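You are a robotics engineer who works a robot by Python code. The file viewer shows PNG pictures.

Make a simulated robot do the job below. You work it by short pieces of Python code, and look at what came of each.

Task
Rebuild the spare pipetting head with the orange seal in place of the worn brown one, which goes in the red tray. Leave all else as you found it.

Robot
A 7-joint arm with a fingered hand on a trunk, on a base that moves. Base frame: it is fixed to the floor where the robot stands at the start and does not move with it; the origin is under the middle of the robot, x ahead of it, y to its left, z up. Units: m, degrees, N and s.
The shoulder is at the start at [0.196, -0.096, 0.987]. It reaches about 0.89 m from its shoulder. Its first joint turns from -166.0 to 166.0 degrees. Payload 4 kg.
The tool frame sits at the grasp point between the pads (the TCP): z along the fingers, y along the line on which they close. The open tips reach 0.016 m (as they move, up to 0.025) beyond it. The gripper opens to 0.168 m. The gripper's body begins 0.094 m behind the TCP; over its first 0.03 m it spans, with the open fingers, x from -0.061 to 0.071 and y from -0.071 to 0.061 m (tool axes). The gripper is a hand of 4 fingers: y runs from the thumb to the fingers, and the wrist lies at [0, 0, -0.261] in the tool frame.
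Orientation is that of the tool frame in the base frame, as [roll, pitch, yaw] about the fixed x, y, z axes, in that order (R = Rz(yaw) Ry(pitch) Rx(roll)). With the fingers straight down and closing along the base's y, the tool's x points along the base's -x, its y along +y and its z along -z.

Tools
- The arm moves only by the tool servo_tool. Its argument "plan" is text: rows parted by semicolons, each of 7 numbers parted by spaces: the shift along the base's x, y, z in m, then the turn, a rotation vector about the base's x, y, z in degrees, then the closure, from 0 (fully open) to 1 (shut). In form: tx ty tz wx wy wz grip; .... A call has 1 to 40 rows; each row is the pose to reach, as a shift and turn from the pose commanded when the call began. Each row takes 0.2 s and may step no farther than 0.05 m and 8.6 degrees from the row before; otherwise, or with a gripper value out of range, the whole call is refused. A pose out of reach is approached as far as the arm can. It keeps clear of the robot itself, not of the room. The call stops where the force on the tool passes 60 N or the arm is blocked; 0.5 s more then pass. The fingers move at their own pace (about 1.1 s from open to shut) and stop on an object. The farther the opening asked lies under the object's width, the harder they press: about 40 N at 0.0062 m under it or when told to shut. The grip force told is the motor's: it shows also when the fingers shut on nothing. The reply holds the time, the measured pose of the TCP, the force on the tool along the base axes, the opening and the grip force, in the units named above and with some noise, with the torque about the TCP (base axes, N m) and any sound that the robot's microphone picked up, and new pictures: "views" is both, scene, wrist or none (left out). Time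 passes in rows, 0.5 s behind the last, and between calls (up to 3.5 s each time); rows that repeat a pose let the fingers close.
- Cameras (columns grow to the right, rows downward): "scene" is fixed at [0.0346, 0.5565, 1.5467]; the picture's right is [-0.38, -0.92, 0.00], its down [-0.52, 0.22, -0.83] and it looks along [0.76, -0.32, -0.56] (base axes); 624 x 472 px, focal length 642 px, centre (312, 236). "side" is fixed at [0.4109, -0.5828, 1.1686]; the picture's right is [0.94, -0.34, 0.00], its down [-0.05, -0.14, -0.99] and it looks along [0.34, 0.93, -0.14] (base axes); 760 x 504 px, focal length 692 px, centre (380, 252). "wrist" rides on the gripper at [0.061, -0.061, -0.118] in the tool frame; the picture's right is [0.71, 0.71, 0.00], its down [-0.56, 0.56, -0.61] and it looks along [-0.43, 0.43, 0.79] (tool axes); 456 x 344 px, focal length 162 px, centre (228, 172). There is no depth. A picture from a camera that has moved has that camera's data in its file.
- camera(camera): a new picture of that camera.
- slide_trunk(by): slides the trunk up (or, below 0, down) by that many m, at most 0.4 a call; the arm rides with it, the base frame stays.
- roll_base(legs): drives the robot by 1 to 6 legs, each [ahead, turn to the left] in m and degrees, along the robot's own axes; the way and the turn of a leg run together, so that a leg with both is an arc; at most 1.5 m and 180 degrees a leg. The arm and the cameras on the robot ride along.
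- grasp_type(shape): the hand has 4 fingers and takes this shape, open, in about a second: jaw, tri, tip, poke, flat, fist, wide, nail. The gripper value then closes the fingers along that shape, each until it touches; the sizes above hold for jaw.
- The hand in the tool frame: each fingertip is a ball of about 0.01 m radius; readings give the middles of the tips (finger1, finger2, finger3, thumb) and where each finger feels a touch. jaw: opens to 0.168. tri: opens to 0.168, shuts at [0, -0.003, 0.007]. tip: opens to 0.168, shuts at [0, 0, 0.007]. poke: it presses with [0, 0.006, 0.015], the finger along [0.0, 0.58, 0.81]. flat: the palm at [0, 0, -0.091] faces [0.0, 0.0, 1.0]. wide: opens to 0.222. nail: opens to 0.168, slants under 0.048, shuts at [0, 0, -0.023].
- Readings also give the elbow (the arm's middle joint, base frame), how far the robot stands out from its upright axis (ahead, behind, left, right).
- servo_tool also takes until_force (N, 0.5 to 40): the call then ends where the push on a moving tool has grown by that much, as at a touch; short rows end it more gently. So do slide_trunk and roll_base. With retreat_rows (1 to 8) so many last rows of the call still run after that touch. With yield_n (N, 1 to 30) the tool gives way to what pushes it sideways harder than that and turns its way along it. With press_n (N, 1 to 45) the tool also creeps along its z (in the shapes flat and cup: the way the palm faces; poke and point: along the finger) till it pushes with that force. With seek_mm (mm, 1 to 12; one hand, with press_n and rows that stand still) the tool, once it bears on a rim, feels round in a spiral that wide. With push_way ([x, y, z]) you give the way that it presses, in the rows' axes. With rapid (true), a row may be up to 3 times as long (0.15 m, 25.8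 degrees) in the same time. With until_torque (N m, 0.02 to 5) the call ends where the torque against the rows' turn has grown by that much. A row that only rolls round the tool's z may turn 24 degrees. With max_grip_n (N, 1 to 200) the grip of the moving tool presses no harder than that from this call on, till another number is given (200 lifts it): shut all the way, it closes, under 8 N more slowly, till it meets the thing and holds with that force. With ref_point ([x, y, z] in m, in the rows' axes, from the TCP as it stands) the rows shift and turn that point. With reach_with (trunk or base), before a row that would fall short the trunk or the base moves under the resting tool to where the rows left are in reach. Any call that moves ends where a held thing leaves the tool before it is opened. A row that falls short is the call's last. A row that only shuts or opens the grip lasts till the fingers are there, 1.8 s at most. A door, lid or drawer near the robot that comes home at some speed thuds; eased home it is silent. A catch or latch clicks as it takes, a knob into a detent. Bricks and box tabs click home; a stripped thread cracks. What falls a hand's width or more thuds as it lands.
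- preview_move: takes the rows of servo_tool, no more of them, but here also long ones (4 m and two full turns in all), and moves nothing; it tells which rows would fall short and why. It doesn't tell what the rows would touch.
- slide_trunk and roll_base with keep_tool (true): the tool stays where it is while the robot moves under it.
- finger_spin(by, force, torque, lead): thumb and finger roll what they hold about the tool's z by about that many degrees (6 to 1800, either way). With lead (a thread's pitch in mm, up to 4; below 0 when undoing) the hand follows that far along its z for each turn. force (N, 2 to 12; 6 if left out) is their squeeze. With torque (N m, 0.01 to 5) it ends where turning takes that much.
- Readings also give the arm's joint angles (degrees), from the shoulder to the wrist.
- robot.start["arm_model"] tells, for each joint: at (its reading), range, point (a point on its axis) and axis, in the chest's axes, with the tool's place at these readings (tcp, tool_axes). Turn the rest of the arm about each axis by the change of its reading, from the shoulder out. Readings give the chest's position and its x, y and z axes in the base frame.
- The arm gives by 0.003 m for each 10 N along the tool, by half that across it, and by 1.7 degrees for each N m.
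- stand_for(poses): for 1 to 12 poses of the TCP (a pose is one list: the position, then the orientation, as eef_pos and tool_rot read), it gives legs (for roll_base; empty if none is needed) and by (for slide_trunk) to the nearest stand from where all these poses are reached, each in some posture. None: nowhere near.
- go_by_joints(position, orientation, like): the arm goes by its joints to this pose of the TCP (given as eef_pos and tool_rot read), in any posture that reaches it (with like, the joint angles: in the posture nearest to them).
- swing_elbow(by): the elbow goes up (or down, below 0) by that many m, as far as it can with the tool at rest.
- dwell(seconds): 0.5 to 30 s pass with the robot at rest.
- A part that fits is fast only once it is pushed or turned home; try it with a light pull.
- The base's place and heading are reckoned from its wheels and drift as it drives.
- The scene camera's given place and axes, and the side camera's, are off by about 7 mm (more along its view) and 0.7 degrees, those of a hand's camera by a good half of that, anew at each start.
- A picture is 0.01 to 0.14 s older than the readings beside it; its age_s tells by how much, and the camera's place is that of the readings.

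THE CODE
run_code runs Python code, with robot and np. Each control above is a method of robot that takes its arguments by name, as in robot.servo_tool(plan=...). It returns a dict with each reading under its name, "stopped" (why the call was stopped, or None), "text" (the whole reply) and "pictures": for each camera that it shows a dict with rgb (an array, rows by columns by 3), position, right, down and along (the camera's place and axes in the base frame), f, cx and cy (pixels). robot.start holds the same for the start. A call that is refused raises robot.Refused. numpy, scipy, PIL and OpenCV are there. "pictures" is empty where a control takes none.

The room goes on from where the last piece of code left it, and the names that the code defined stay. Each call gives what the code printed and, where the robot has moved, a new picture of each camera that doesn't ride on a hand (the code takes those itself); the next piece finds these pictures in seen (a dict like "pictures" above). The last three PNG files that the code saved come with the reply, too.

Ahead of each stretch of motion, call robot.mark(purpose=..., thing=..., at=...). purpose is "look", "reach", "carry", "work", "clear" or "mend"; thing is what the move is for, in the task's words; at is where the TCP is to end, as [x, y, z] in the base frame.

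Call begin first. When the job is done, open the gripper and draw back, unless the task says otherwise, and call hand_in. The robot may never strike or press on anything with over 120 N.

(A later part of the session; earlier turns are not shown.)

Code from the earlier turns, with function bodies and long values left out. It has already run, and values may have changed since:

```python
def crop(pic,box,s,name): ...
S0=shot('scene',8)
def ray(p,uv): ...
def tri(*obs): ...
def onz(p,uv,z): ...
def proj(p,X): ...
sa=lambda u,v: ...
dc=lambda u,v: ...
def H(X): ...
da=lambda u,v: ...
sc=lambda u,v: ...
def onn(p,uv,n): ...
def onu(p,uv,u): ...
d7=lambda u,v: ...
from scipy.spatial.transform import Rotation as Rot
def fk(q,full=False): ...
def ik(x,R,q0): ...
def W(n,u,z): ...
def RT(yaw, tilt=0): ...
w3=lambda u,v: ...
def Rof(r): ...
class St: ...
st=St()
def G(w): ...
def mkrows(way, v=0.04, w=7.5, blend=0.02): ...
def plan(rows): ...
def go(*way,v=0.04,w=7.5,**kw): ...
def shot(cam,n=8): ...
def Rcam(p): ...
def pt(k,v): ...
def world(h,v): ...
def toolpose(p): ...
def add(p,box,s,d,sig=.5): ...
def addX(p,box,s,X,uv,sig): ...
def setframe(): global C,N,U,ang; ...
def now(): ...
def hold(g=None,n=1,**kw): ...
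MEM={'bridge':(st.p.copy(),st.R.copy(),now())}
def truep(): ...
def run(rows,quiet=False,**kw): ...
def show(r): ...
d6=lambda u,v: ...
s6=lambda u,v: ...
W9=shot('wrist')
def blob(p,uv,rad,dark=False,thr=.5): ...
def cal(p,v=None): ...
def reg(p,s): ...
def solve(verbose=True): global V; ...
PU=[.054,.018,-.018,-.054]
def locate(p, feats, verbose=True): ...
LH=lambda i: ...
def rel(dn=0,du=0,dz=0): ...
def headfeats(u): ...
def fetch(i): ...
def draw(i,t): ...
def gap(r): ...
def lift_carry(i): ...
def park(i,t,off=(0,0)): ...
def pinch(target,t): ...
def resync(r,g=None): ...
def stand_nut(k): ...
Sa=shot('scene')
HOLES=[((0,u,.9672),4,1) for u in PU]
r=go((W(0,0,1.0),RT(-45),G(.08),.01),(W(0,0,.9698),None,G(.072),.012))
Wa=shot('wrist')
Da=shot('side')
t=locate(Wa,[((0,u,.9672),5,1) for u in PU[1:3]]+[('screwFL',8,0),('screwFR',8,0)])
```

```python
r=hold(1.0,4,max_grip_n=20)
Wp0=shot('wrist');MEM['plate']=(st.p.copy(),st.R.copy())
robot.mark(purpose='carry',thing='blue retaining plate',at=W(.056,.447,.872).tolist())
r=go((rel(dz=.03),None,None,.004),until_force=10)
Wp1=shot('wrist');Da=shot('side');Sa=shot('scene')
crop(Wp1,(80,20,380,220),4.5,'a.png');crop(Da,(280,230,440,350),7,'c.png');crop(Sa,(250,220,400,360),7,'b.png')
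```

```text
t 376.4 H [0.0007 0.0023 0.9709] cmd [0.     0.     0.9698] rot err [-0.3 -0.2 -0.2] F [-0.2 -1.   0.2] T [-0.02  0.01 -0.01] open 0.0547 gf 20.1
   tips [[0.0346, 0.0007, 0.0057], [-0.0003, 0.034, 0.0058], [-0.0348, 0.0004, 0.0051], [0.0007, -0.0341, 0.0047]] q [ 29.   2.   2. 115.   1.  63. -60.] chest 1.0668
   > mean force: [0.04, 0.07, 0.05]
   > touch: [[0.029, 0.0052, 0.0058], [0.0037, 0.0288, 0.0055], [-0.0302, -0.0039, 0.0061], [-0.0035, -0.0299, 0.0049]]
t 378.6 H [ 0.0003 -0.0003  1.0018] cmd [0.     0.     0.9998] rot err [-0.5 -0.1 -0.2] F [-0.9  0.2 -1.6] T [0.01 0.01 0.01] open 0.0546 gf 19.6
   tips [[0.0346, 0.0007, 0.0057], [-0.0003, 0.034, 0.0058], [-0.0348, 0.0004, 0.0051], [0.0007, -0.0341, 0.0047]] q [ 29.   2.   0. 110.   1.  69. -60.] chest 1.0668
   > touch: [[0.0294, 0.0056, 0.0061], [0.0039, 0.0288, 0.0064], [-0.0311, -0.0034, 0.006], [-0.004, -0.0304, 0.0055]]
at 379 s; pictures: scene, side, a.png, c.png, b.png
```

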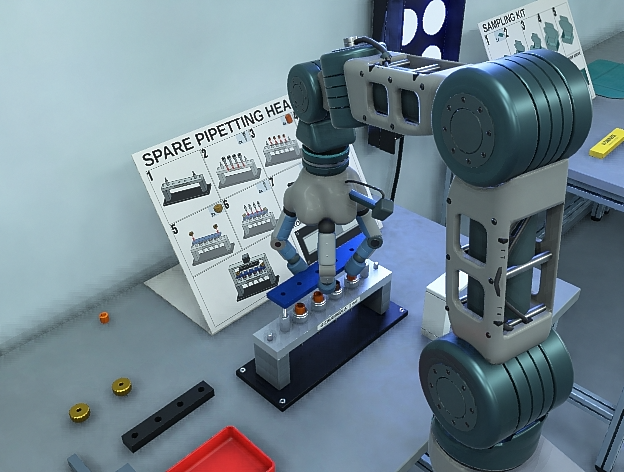

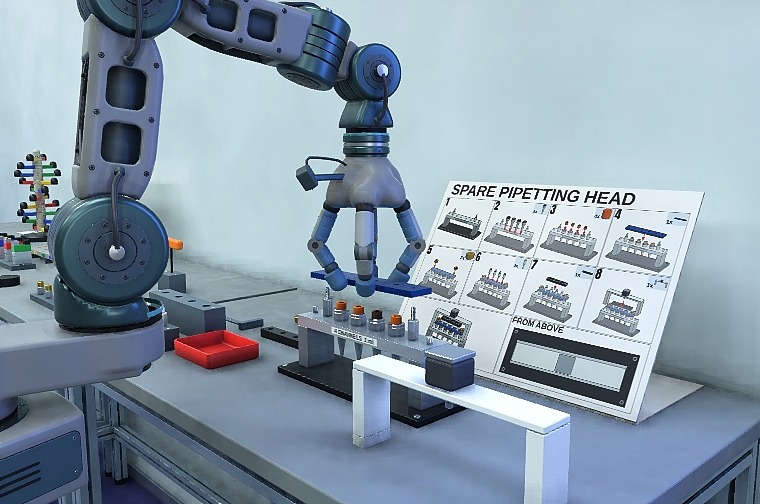

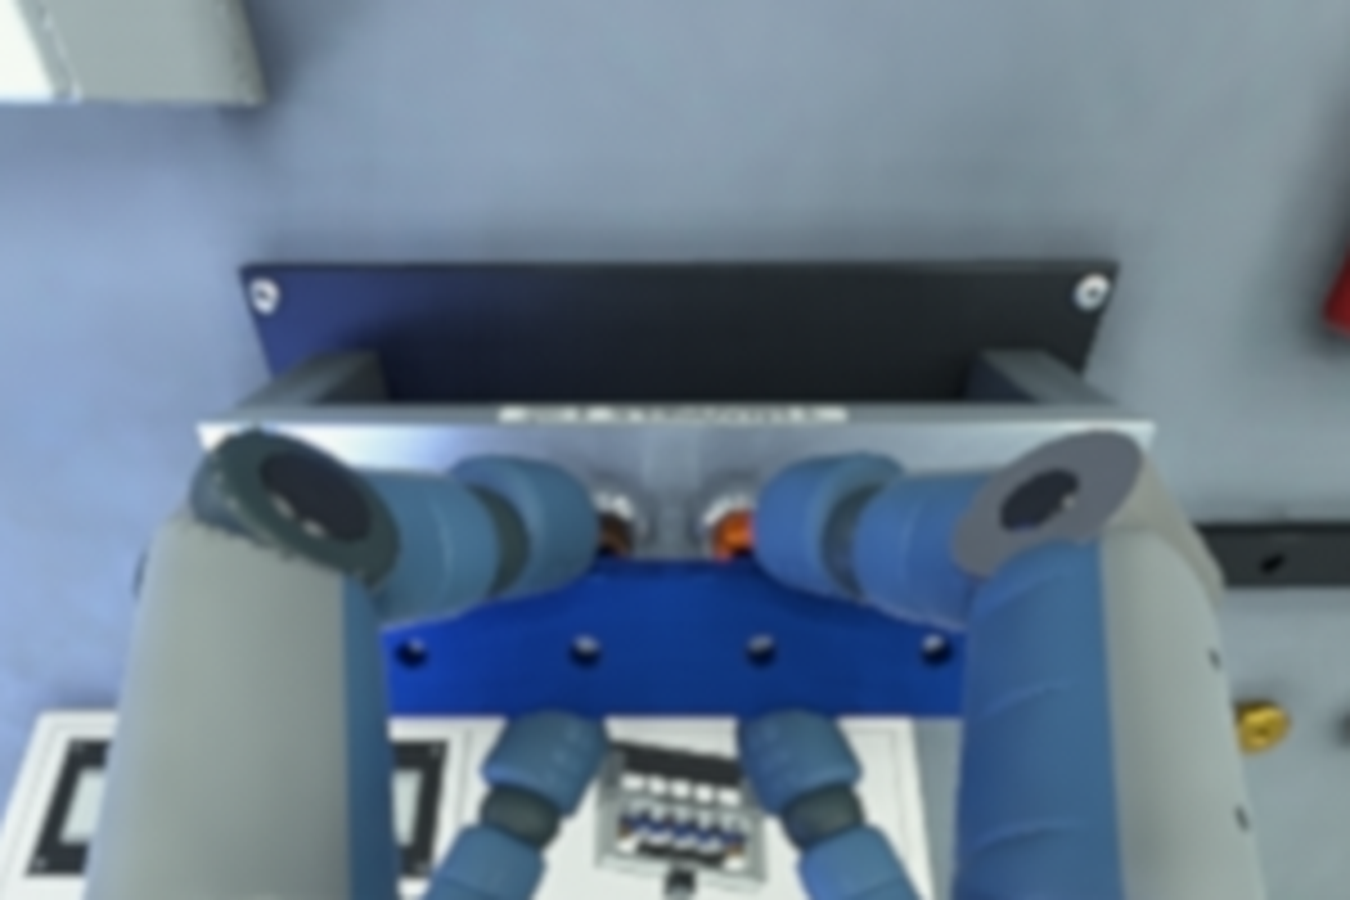

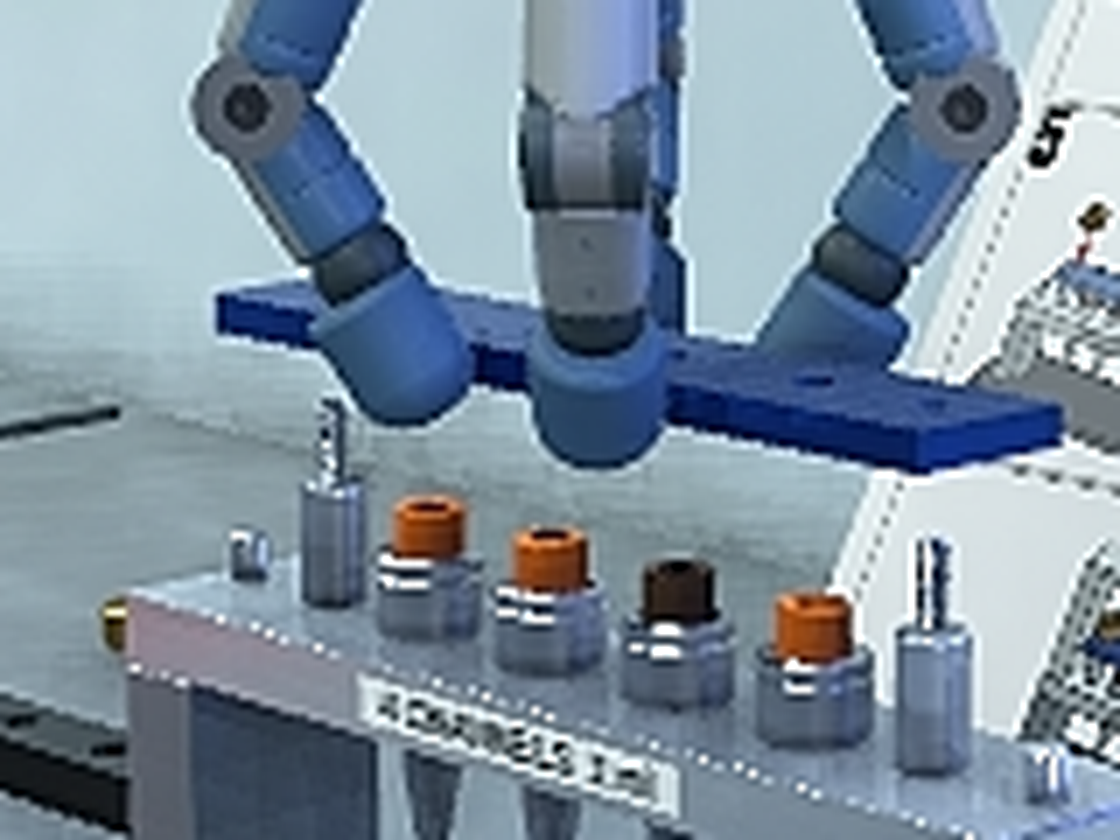

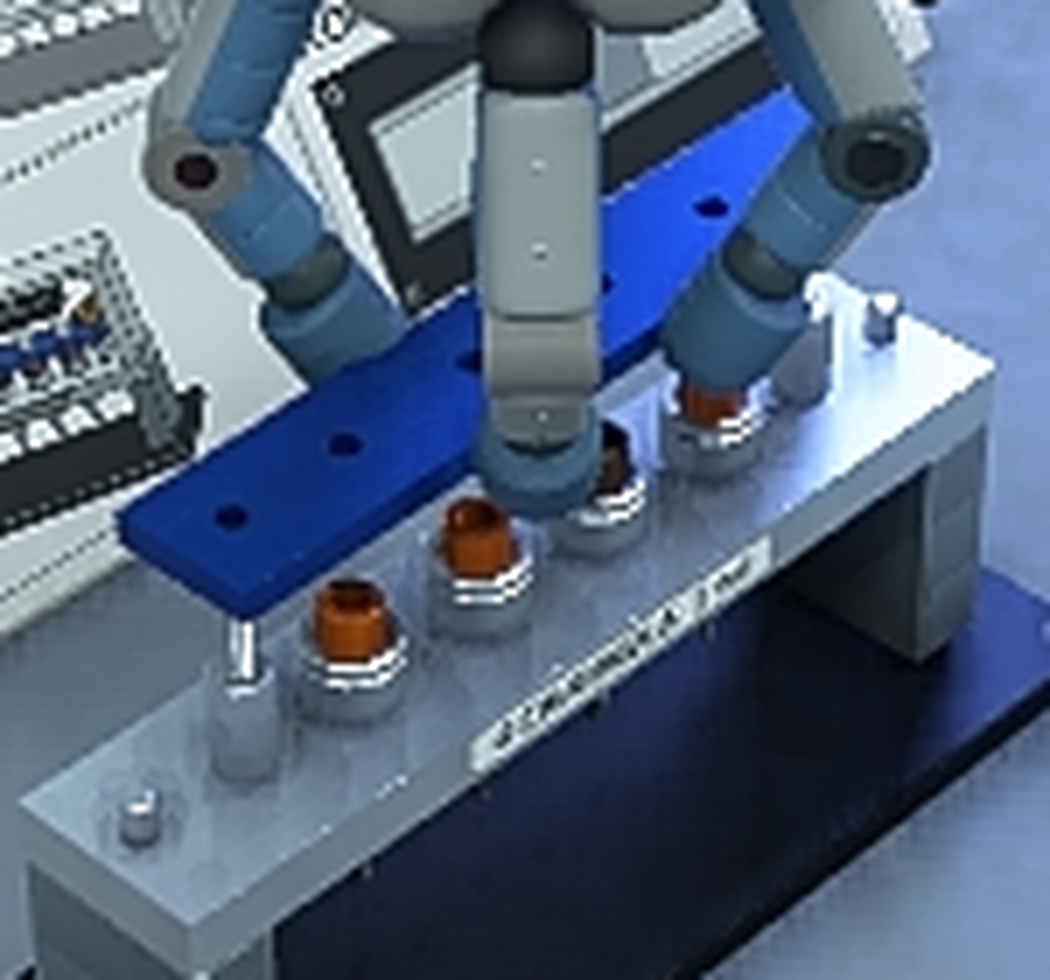

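```python
print([H(onz(cal(W9),np.array(uv)/3,.8615)) for uv in[(1148,450),(1076,562),(1046,562)]])
rows=mkrows([(rel(dz=.015),None,None,.02),(W(.03,.2,1.015),None,None),(W(.06,.42,.96),None,None),(W(.06,.447,.925),None,None,.03),(W(.06,.447,.886),None,None,.02)])
r=run(rows)
Wa=shot('wrist');Da=shot('side')
crop(Wa,(0,0,456,344),3,'a.png');crop(Da,(140,230,320,370),6,'c.png')
```

```text
[array([0.0373, 0.386 , 0.8615]), array([0.0822, 0.3873, 0.8615]), array([0.0823, 0.377 , 0.8615])]
t 382.2 H [0.0596 0.4493 0.8878] cmd [0.06  0.447 0.886] rot err [-0.5 -0.1 -0.1] F [ 0.2  0.  -0.7] T [-0.01  0.    0.04] open 0.0547 gf 19.7
   tips [[0.0346, 0.0007, 0.0057], [-0.0003, 0.034, 0.0058], [-0.0343, -0.0005, 0.0062], [-0.0002, -0.0342, 0.0065]] q [-11.  -7.  39.  79.   1.  63. -11.] chest 1.0668
   > touch: [[0.0298, 0.0045, 0.0058], [0.0037, 0.0283, 0.0065], [-0.0297, -0.0044, 0.0057], [-0.0043, -0.0305, 0.0062]]
at 382 s; pictures: scene, side, a.png, c.png
```

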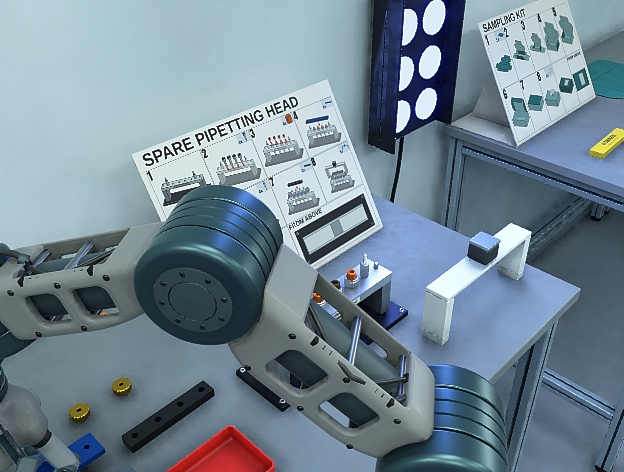

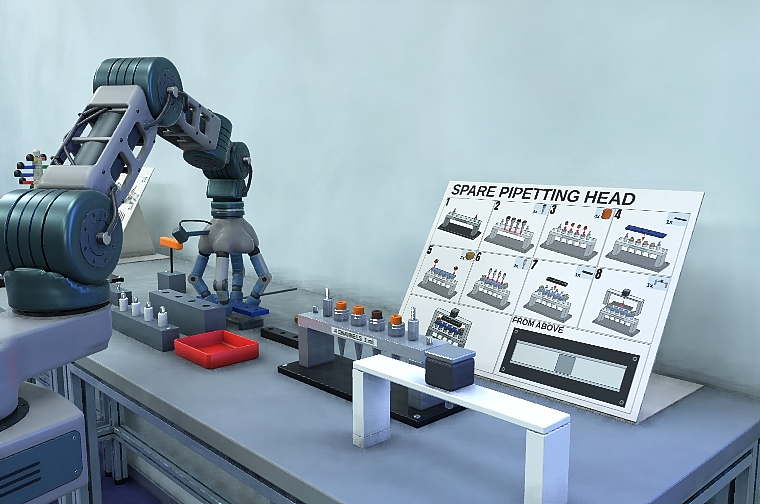

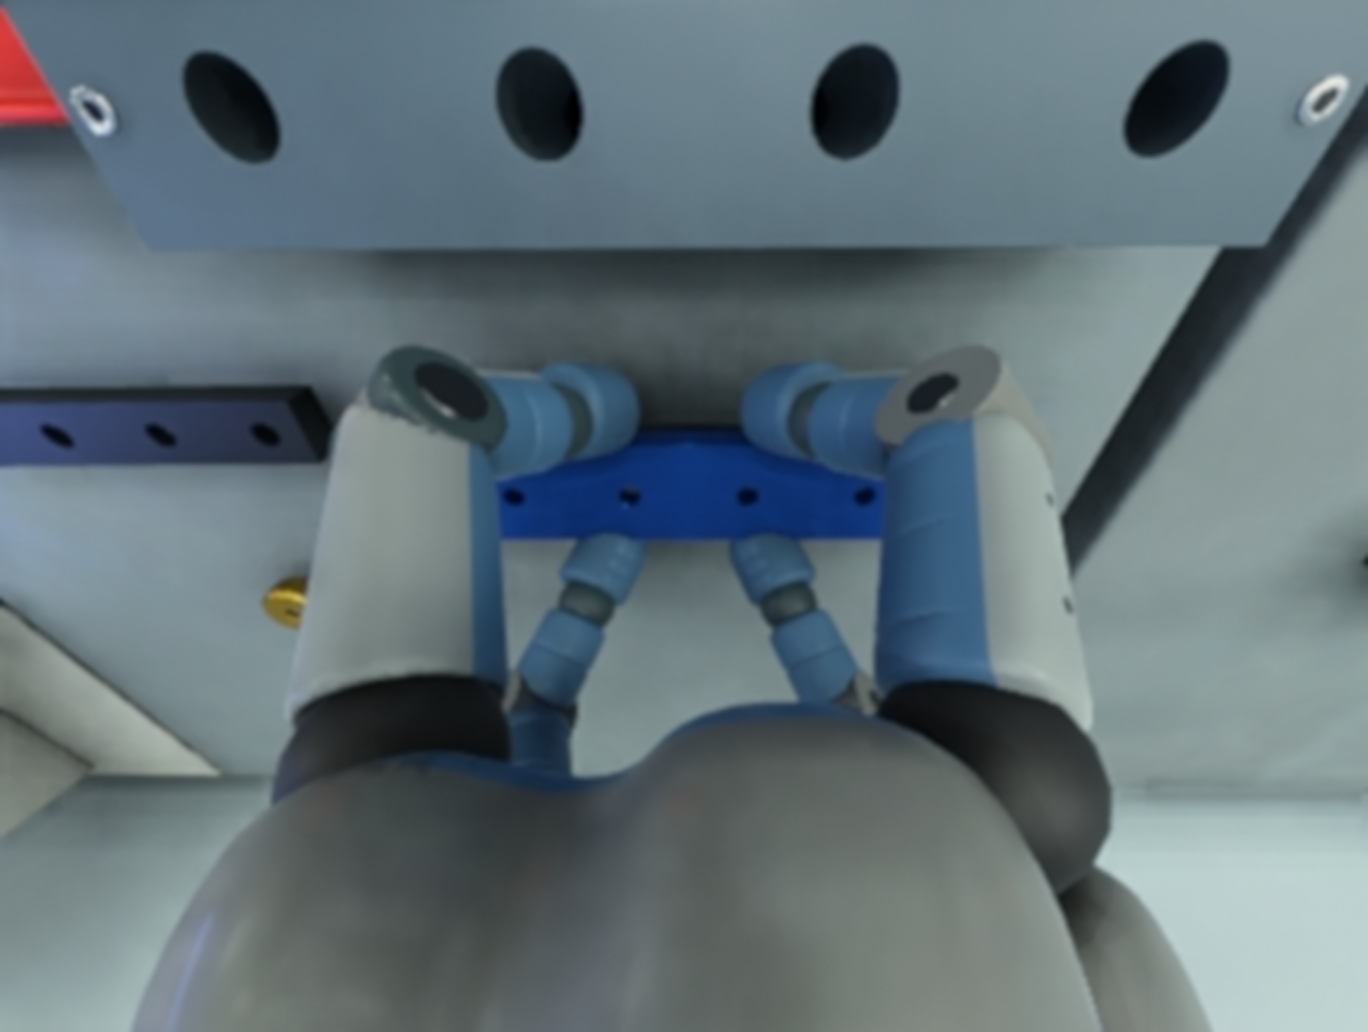

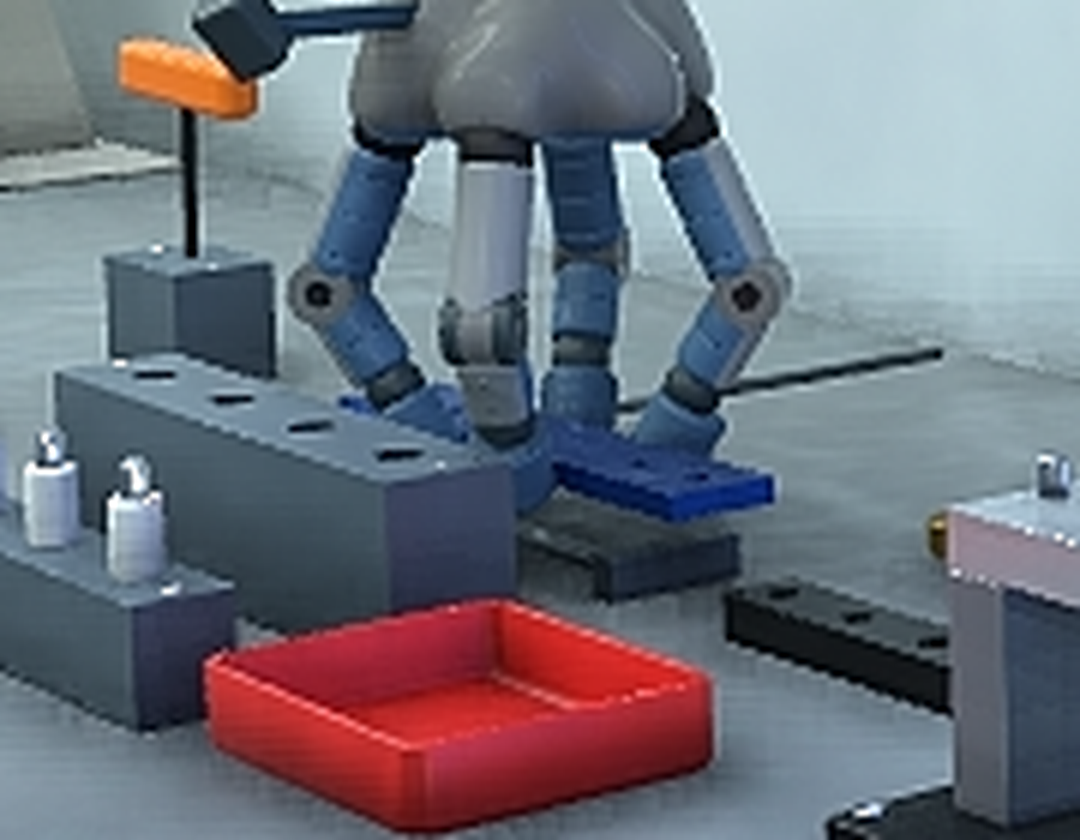

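```python
Wr=Wa
r=go((rel(dz=-.02),None,None,.003),until_force=3)
MEM['plate_park']=(st.p.copy(),st.R.copy(),now())
c=cal(Wr)
for k,uv,z in[('t1',(232,108),.904),('t4',(1177,98),.904),('wall L',(150,778),.8495),('card foot',(220,774),.851),('wall R',(1300,795),.8495)]: print(k,H(onz(c,np.array(uv)/3,z)))
c=cal(W9)
for k,uv,z in[('gap end',(1217,817),.8495)]: print(k,H(onz(c,np.array(uv)/3,z)))
c=cal(S0)
for uv in[(100,650),(400,490),(640,355),(820,280)]: print('wall scene',H(onz(c,(uv[0]/6,240+uv[1]/6),.8495)))
Dq=shot('side',16);Sq=shot('scene',16)
crop(Dq,(325,290,425,350),13,'a.png');crop(Sq,(90,303,120,333),30,'b.png')
c=cal(Dq)
for z in(.945,.95,.955,.96): print(z,(proj(c,W(0,-.018,z))-[325,290])*13)
c=cal(Sq)
for z in(0,.012,.015): print(z,(proj(c,W(V['sealn'],V['sealu'],.8495+z))-[90,303])*30)
print((proj(c,W(V['sealn']-.004,V['sealu']+.005,.8495))-[90,303])*30)
```

```text
t 384.2 H [0.0603 0.4497 0.8735] cmd [0.06   0.447  0.8735] rot err [-0.4 -0.1 -0.1] F [ 0.8 -0.2 -0.3] T [ 0.06 -0.05  0.  ] open 0.0545 gf 20.1
   tips [[0.0344, 0.0003, 0.0051], [-0.0003, 0.034, 0.0058], [-0.0343, -0.0005, 0.0062], [-0.0002, -0.0342, 0.0065]] q [-10.  -7.  40.  80.   0.  61. -11.] chest 1.0667
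   > touch: [[0.0301, 0.0039, 0.0057], [0.0047, 0.0287, 0.0064], [-0.0302, -0.0038, 0.0063], [-0.0037, -0.0298, 0.0057]]
   > stopped in row 8: the force on the tool changed by as much as was asked; the commanded pose now lies on the row's line, as far along as the tool got
t1 [-0.0315  0.3748  0.904 ]
t4 [-0.0319  0.5275  0.904 ]
wall L [0.3432 0.0526 0.8495]
card foot [0.3317 0.1131 0.851 ]
wall R [0.3442 0.885  0.8495]
gap end [0.3271 0.6105 0.8495]
wall scene [0.3366 0.3405 0.8495]
wall scene [0.3373 0.2566 0.8495]
wall scene [0.3407 0.1818 0.8495]
wall scene [0.3329 0.1279 0.8495]
0.945 [674.5689 407.5775]
0.95 [674.4921 359.1435]
0.955 [674.4151 310.6288]
0.96 [674.338  262.0331]
0 [452.8584 519.0279]
0.012 [409.3524 351.6185]
0.015 [398.3866 309.4222]
[408.9656 598.9508]
at 384 s; pictures: scene, side, a.png, b.png
```

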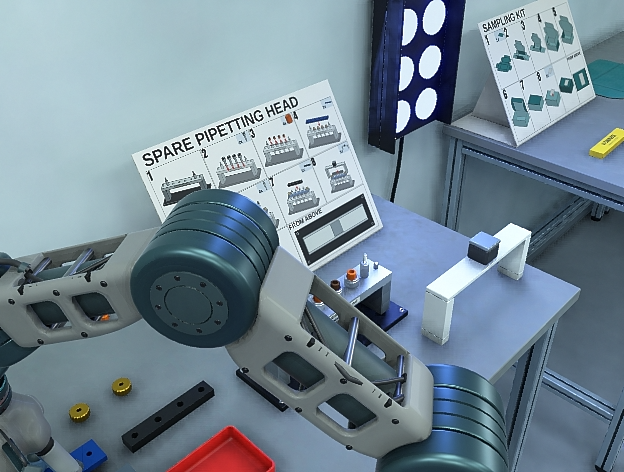

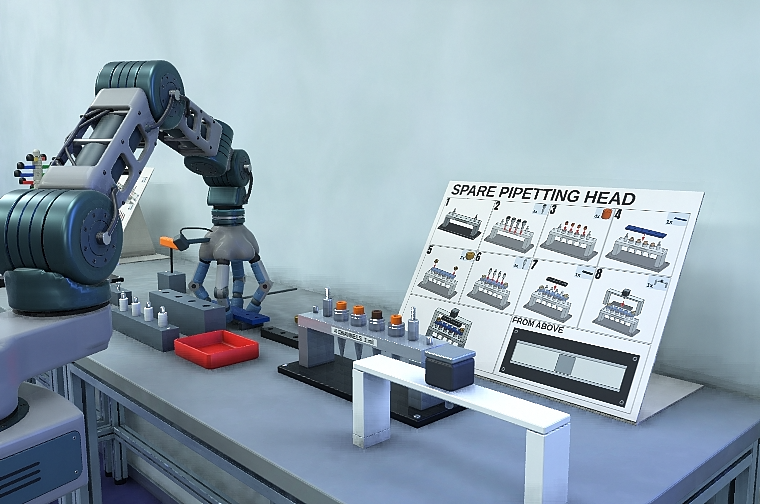

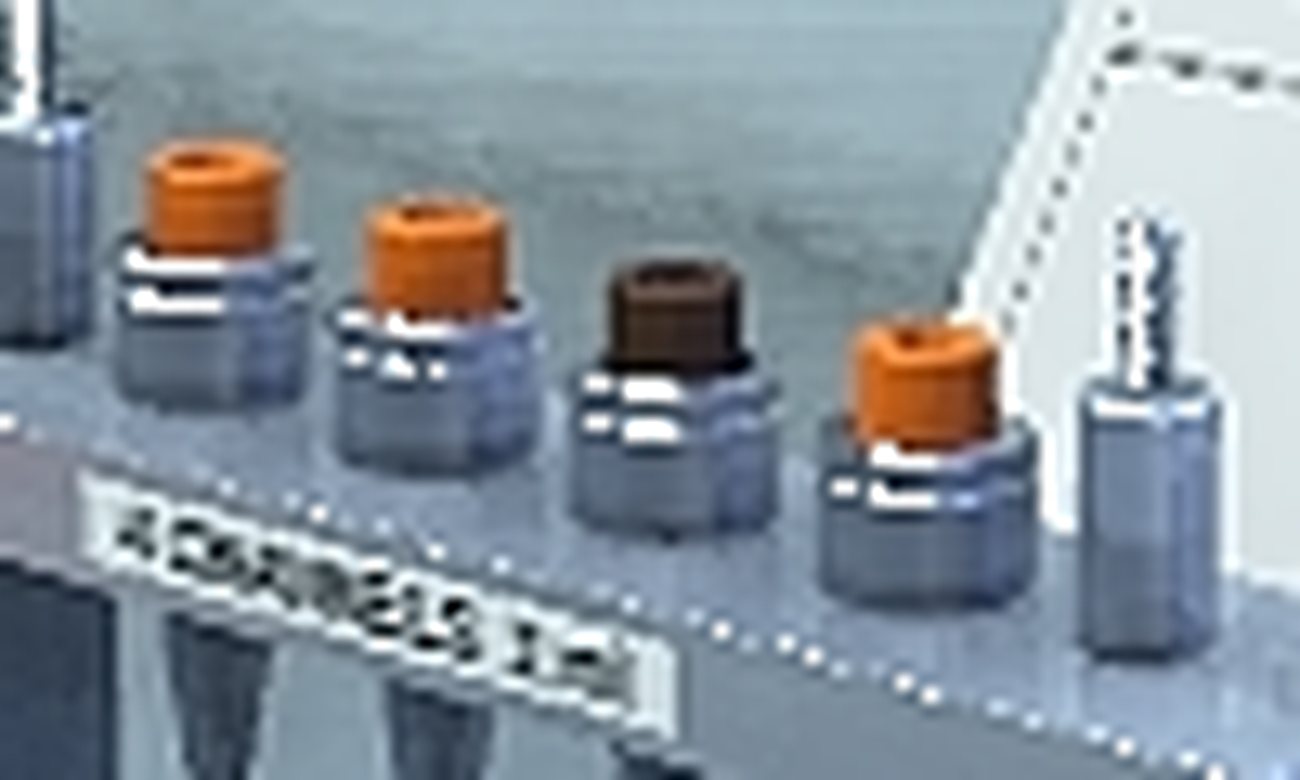

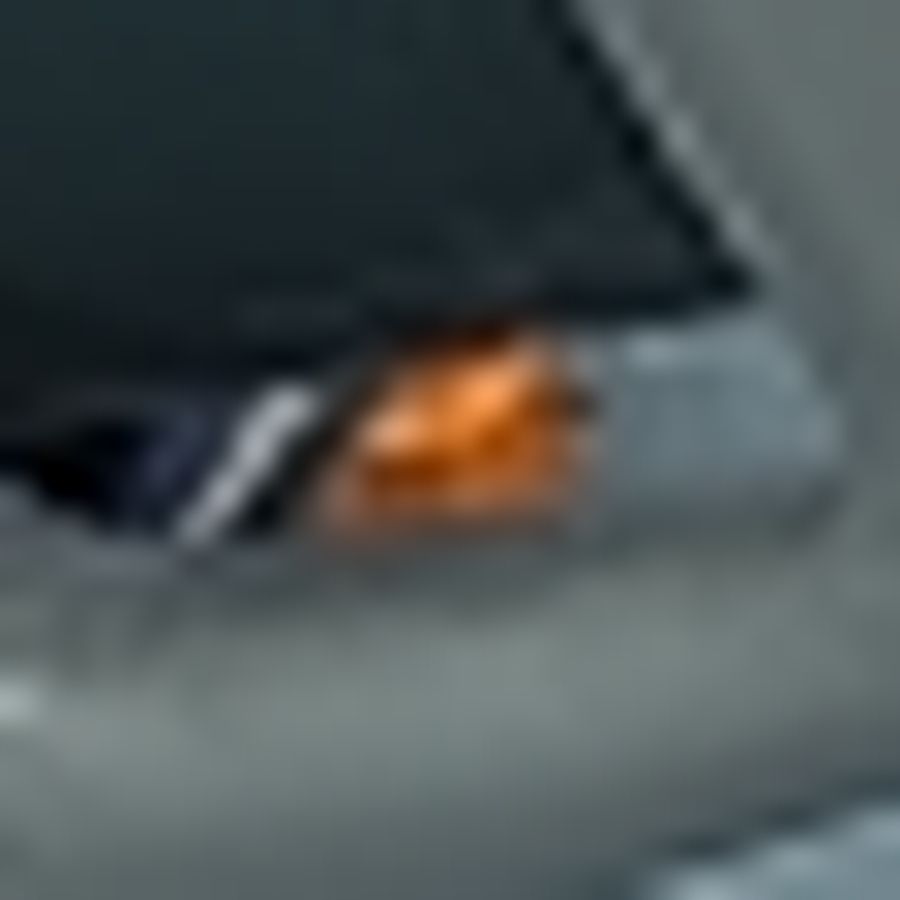

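```python
robot.mark(purpose='clear',thing='blue retaining plate',at=rel(dz=.05).tolist())
hold(G(.070),2,quiet=True)
st.R=Rot.from_rotvec(np.radians([-.3,-.1,-.1])).as_matrix()@st.R
robot.mark(purpose='reach',thing='worn brown seal',at=W(0,-.018,.9642).tolist())
r=go((rel(dz=.055),RT(-45),None,.025),(W(.04,.3,1.01),None,G(.05)),(W(0,.02,1.02),None,G(.026)),(W(0,-.0185,1.0),None,None,.02),(W(0,-.0185,.975),None,None,.012))
Wa=shot('wrist');Da=shot('side');Sa=shot('scene')
t=locate(Wa,[('screwFL',8,0),('screwFR',8,0)])
crop(Wa,(80,20,380,220),4.5,'a.png');crop(Da,(325,270,425,350),11,'c.png');crop(Sa,(285,245,385,325),11,'b.png')
```

```text
t 389.5 H [ 0.0014 -0.0168  0.9736] cmd [-0.     -0.0185  0.975 ] rot err [0.2 0.3 0.3] F [-0.2 -0.1  0. ] T [ 0.01  0.02 -0.04] open 0.0272 gf 0.0
   tips [[0.0219, 0.0, 0.0059], [-0.0003, 0.023, 0.0065], [-0.0222, -0.0003, 0.0053], [0.0, -0.0223, 0.006]] q [ 31.   2.   3. 113.  -1.  64. -61.] chest 1.0668
located [ 0.0005 -0.0171  0.9692] read [ 0.0014 -0.0168  0.9736] res [-0.3 -0.1  0.3 -0.1]
at 390 s; pictures: scene, side, a.png, c.png, b.png
```

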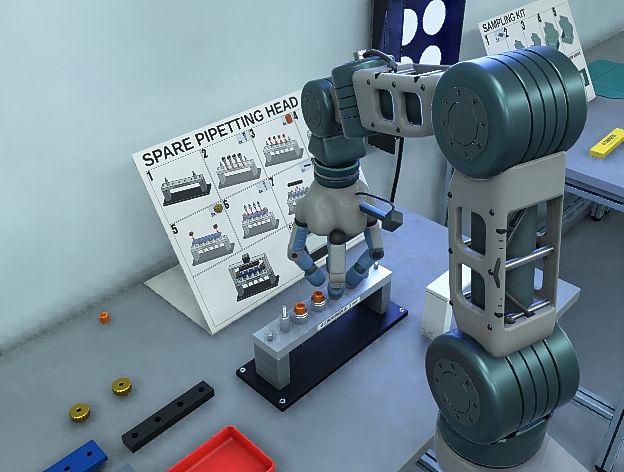

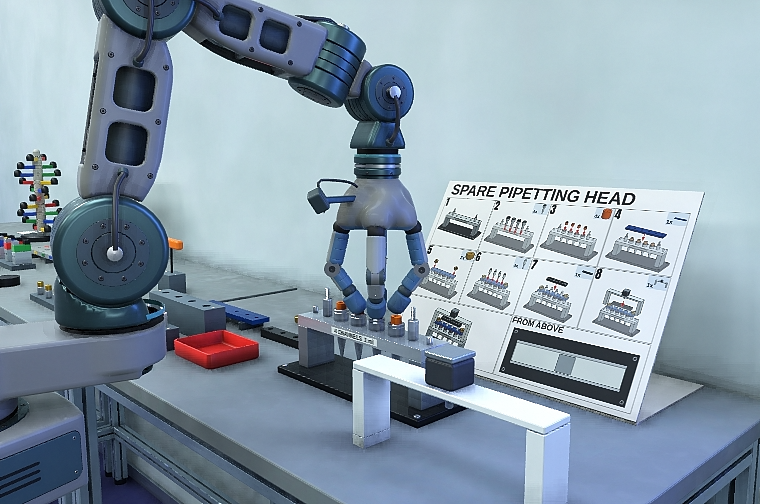

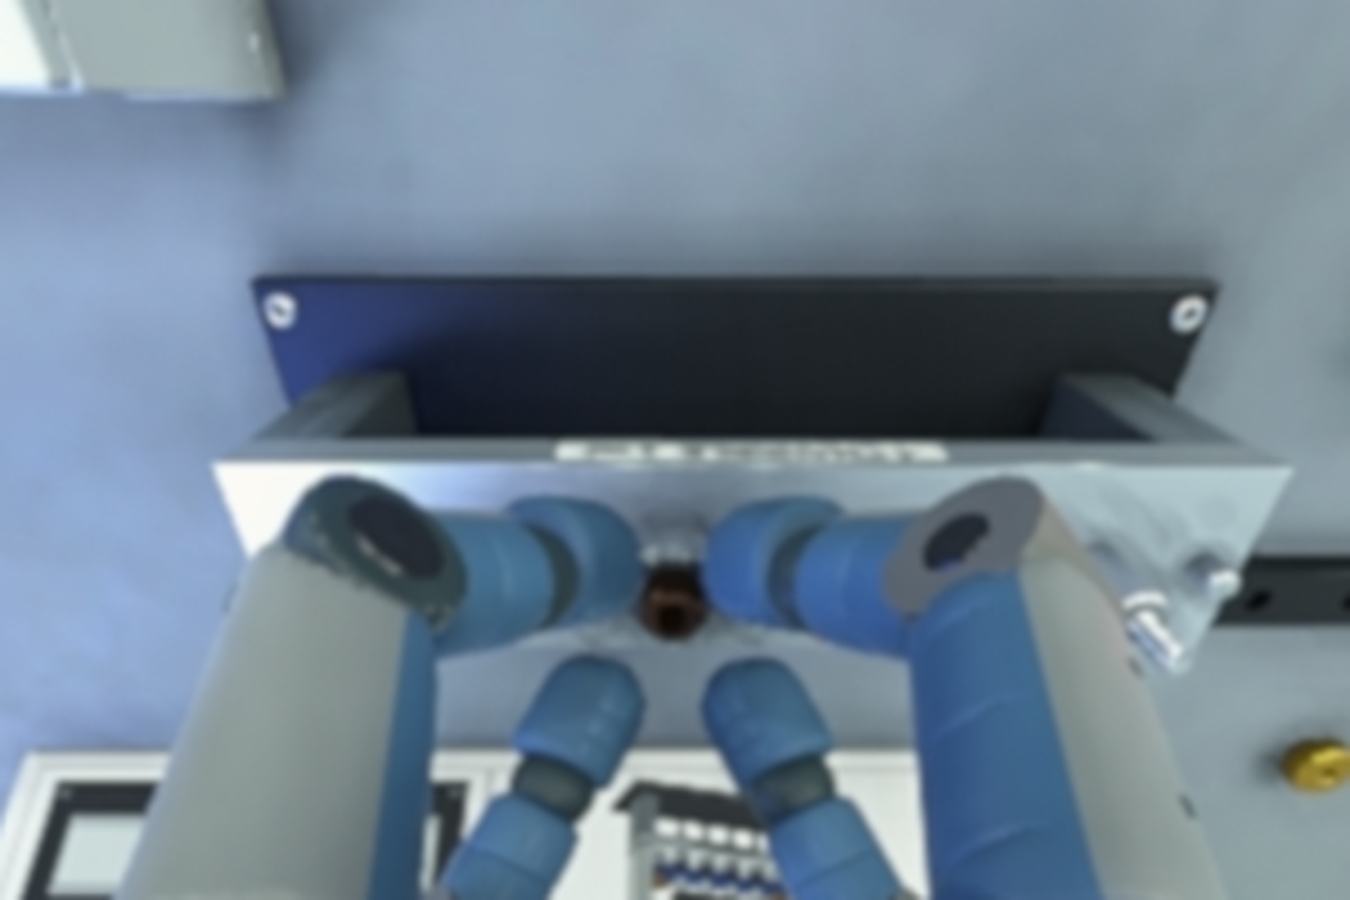

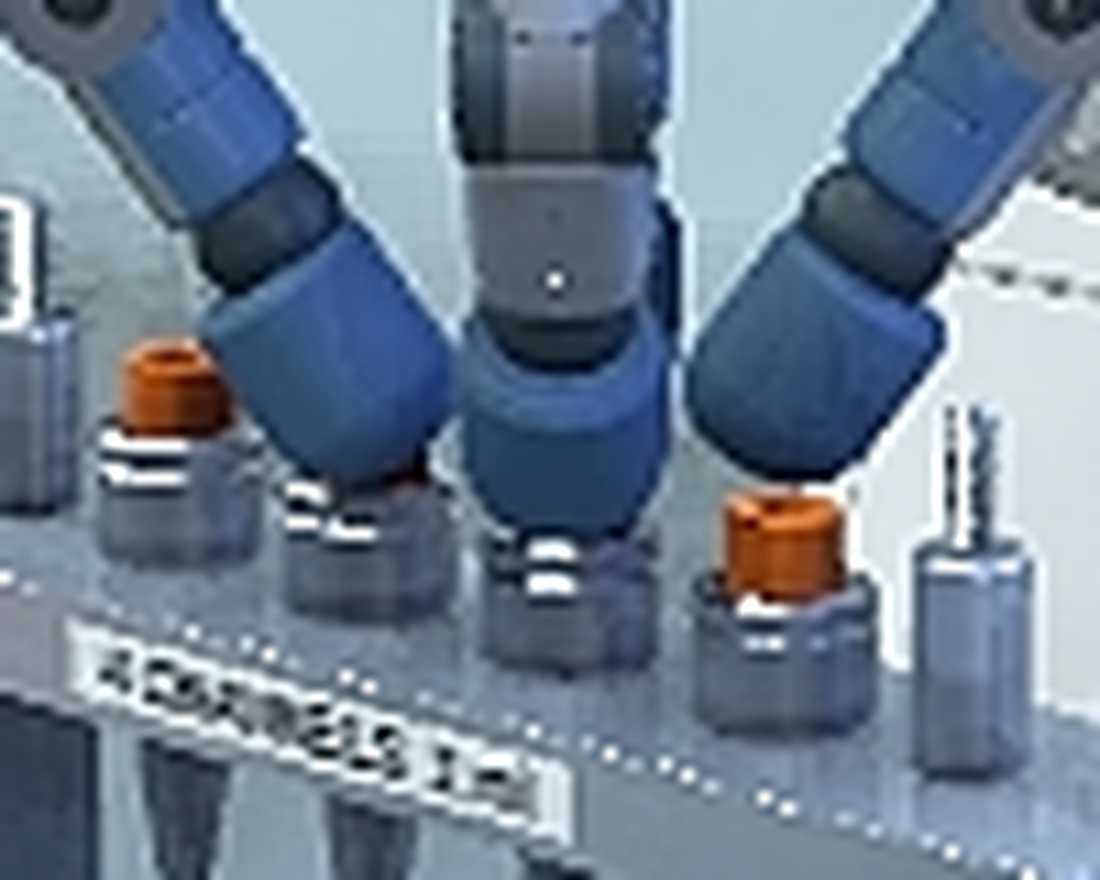

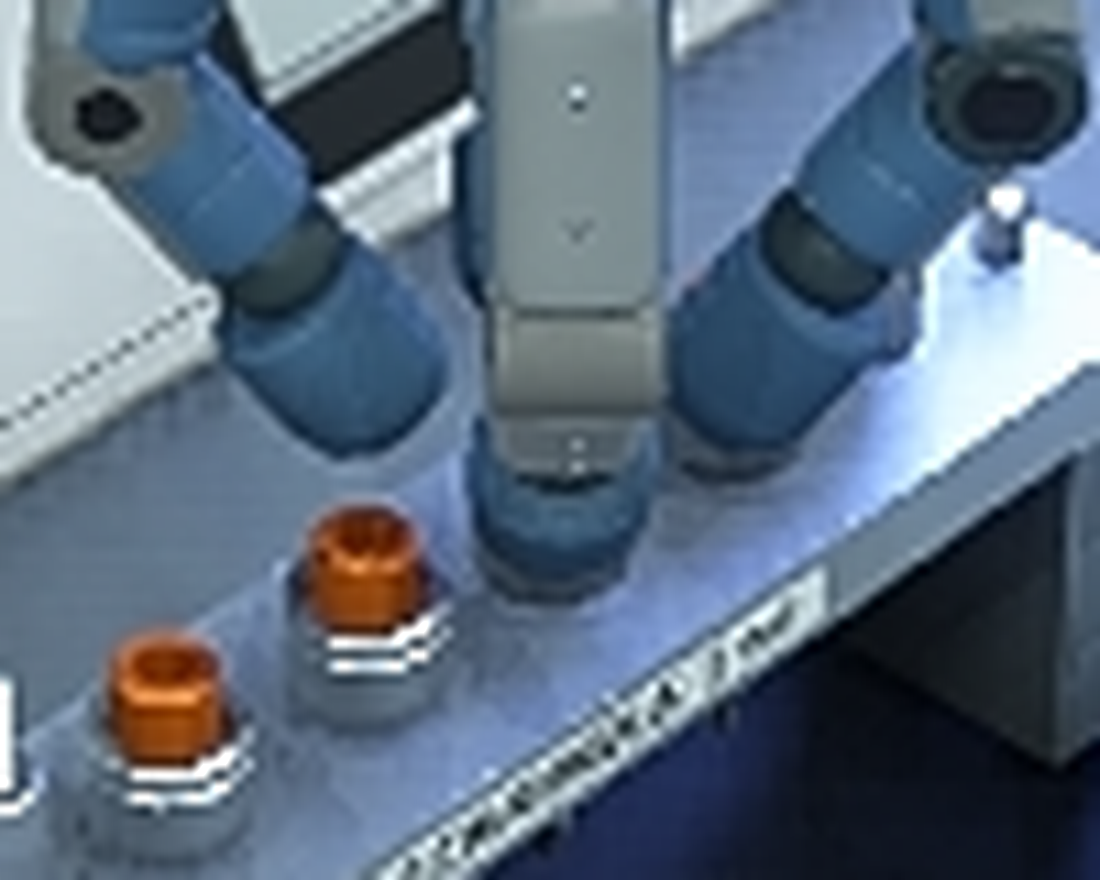

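```python
c=cal(Da);x,R=truep()
for i,uv in[(0,(350,487)),(2,(790,482))]:
    T_=x+R@np.array(r['fingertips'][i]);h=H(T_)
    print(h,(proj(c,T_)-[325,270])*11,'bottom z',H(onn(c,(325+uv[0]/11,270+uv[1]/11),h[0])))
print('seal top',(proj(c,W(0,-.054,.9587))-[325,270])*11)
cw=cal(Wa)
for k,uv in dict(screwFR=(281,311),screwFL=(1189,314),beamFR=(212,463),beamFL=(1295,468)).items(): print(k,(proj(cw,world(pt(k,V),V))-[80,20])*4.5,uv)
print((proj(cw,W(0,-.018,.9587))-[80,20])*4.5,(672,613),[(np.array(o[1])-[80,20])*4.5 for o in locate.obs])
print(H(r['eef_pos']))
```

```text
[-0.0142 -0.0014  0.9678] [387.3433 372.7384] bottom z [-0.0142  0.0055  0.9527]
[ 0.0169 -0.0326  0.9682] [758.8612 372.5755] bottom z [ 0.0169 -0.0379  0.9558]
seal top [783.168  505.8943]
screwFR [270.9545 306.7841] (281, 311)
screwFL [1187.091   309.6554] (1189, 314)
beamFR [203.7178 459.2321] (212, 463)
beamFL [1288.9008  462.7367] (1295, 468)
[664.8568 615.3542] (672, 613) [array([1197.2575,  316.762 ]), array([265.0897, 313.6604])]
[ 0.0006 -0.0195  0.9736]
at 390 s; pictures: none, as the robot has not moved
```

```python
def blob(p,uv,rad,dark=False,thr=.5):
    g=p['rgb'].astype(float).mean(2);g=-g if dark else g
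    uv=np.array(uv,float);yy,xx=np.mgrid[:g.shape[0],:g.shape[1]]+.5
    for _ in range(5):
        d=np.hypot(xx-uv[0],yy-uv[1]);m=d<rad;bg=np.median(g[(d>=rad)&(d<rad+1.5)]);w=np.clip(g-bg-(g[m].max()-bg)*thr*.5,0,None)*m
        uv=np.array([(w*xx).sum(),(w*yy).sum()])/w.sum()
    return uv
def ring(p,uv,rad=7):  # bright screw head: only the nearly white pixels count
    g=p['rgb'].astype(float).min(2);uv=np.array(uv,float);yy,xx=np.mgrid[:g.shape[0],:g.shape[1]]+.5
    for _ in range(3):
        m=np.hypot(xx-uv[0],yy-uv[1])<rad
        lab,n=ndi.label((g>min(g[m].max()*.72,150))&m);
        k=np.argmax(ndi.maximum(g,lab,range(1,n+1)))+1
        w=ndi.binary_fill_holes(lab==k)
        uv=np.array([xx[w].mean(),yy[w].mean()])
    return uv
import scipy.ndimage as ndi
print([(ring(Wa,proj(cal(Wa),world(pt(k,V),V)),6)-[80,20])*4.5 for k in('screwFR','screwFL')])
r=go((W(0,-.0182,.9657),None,G(.022),.005))
r=run([(st.p,st.R,G(.016)),(st.p,st.R,G(.0105)),(st.p,st.R,G(.0105)),(st.p,st.R,G(.0105))],max_grip_n=25)
Wa=shot('wrist');Da=shot('side')
crop(Wa,(190,120,270,200),12,'a.png');crop(Da,(325,270,425,350),11,'c.png')
```

```text
[array([281.25, 310.5 ]), array([1189.3235,  312.8824])]
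t 390.6 H [ 0.0015 -0.0174  0.9662] cmd [-0.     -0.0182  0.9657] rot err [0.2 0.  0.4] F [0.2 0.8 4.9] T [-0.02 -0.02  0.  ] open 0.0242 gf 5.6
   tips [[0.0141, -0.0004, 0.0035], [0.0001, 0.0142, 0.0026], [-0.0142, 0.0002, 0.0039], [0.0004, -0.0169, 0.0038]] q [ 31.   2.   3. 114.  -0.  63. -61.] chest 1.0668
   > touch: [[0.0069, -0.0008, 0.0057], [0.0001, 0.0054, 0.0059], [-0.0075, -0.0011, 0.0064], -]
t 391.6 H [ 0.0016 -0.0174  0.9661] cmd [-0.     -0.0182  0.9657] rot err [0.2 0.  0.4] F [ 0.5 -0.2  4.6] T [-0.03  0.    0.02] open 0.023 gf 8.2
   tips [[0.0125, 0.0001, 0.003], [0.0, 0.0123, 0.0035], [-0.0133, -0.0002, 0.003], [-0.0005, -0.0163, 0.004]] q [ 31.   2.   3. 114.  -0.  63. -61.] chest 1.0668
   > mean force: [-0.46, 0.58, 3.96]
   > touch: [[0.007, -0.0003, 0.0055], [0.0002, 0.0056, 0.0066], [-0.0075, -0.001, 0.0059], [0.0008, -0.0079, 0.0058]]
at 392 s; pictures: scene, side, a.png, c.png
```

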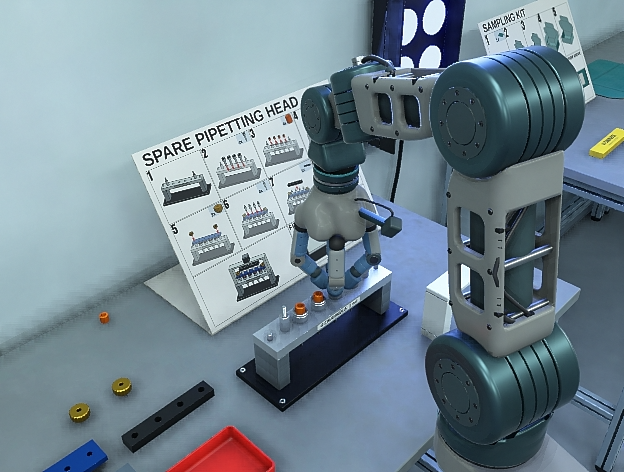

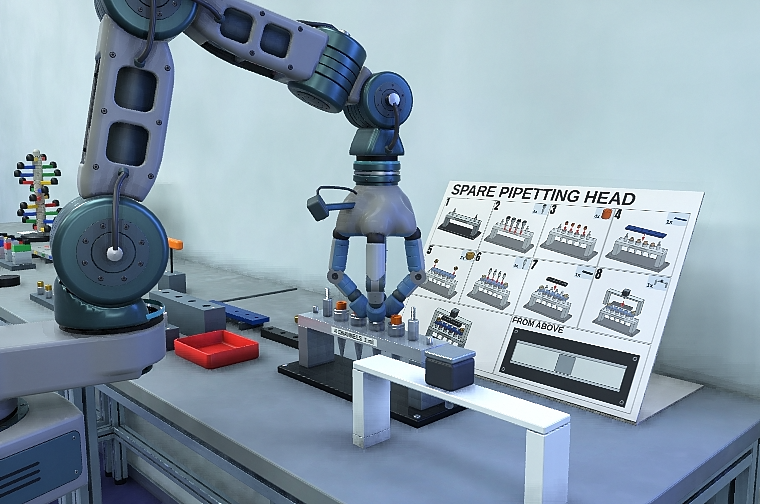

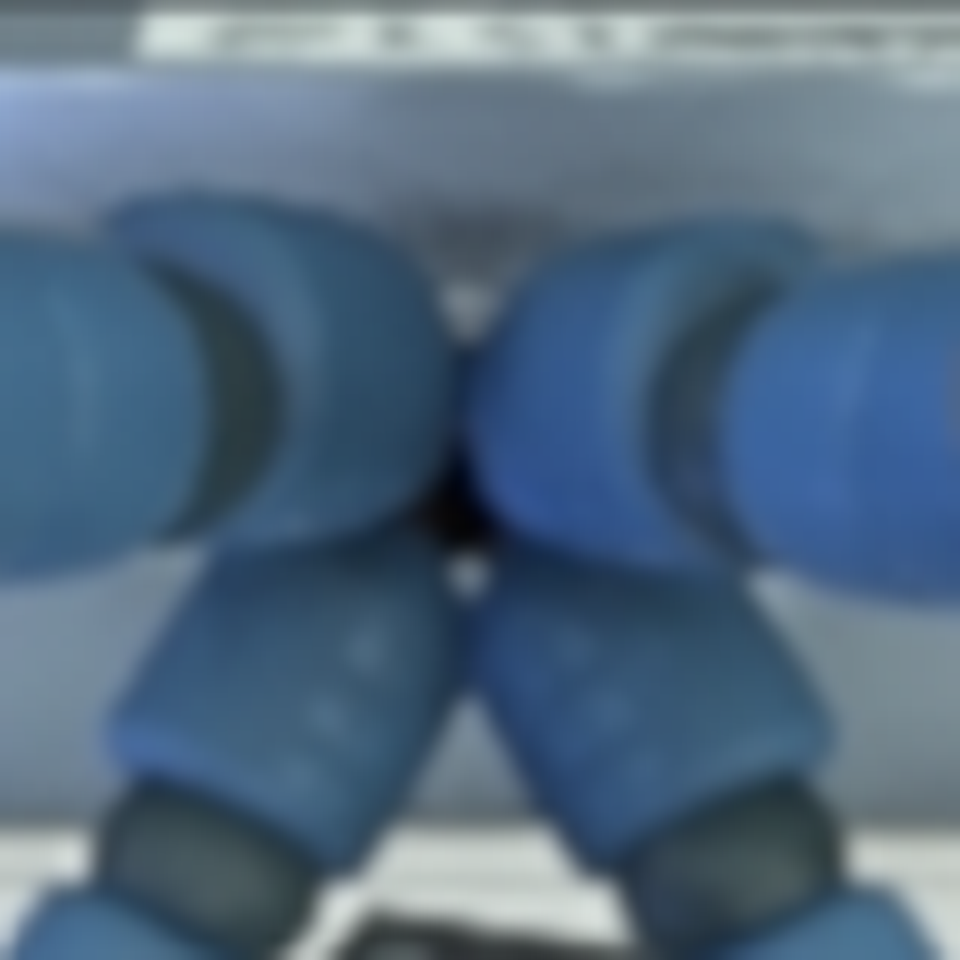

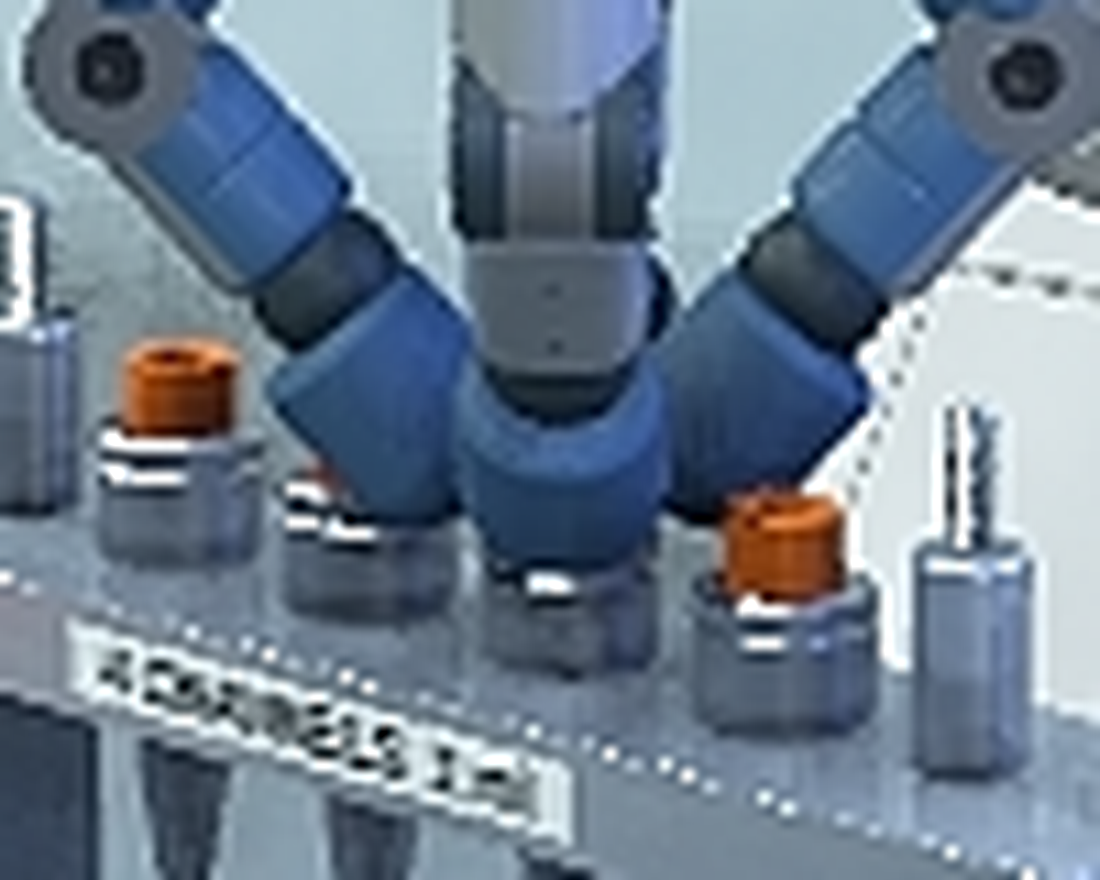

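```python
robot.mark(purpose='carry',thing='worn brown seal',at=W(-.078,.267,.872).tolist())
r=go((rel(dz=.013),None,None,.002),until_force=12)
Wa=shot('wrist');Da=shot('side');Sa=shot('scene')
crop(Wa,(190,120,270,200),12,'a.png');crop(Da,(325,270,425,350),11,'c.png');crop(Sa,(285,245,385,325),11,'b.png')
```

```text
t 393.3 H [ 0.0004 -0.0166  0.9728] cmd [-0.     -0.0182  0.9728] rot err [0.3 0.2 0.4] F [0.4 0.2 0.4] T [0.01 0.01 0.04] open 0.0172 gf 24.6
   tips [[0.0108, -0.0001, 0.0028], [-0.0003, 0.0104, 0.003], [-0.0102, 0.0, 0.0024], [0.0004, -0.0116, 0.0031]] q [ 31.   2.   3. 113.  -0.  64. -61.] chest 1.0668
   > stopped in row 7: the held thing left the tool; the commanded pose is now the measured one
at 393 s; pictures: scene, side, a.png, c.png, b.png
```

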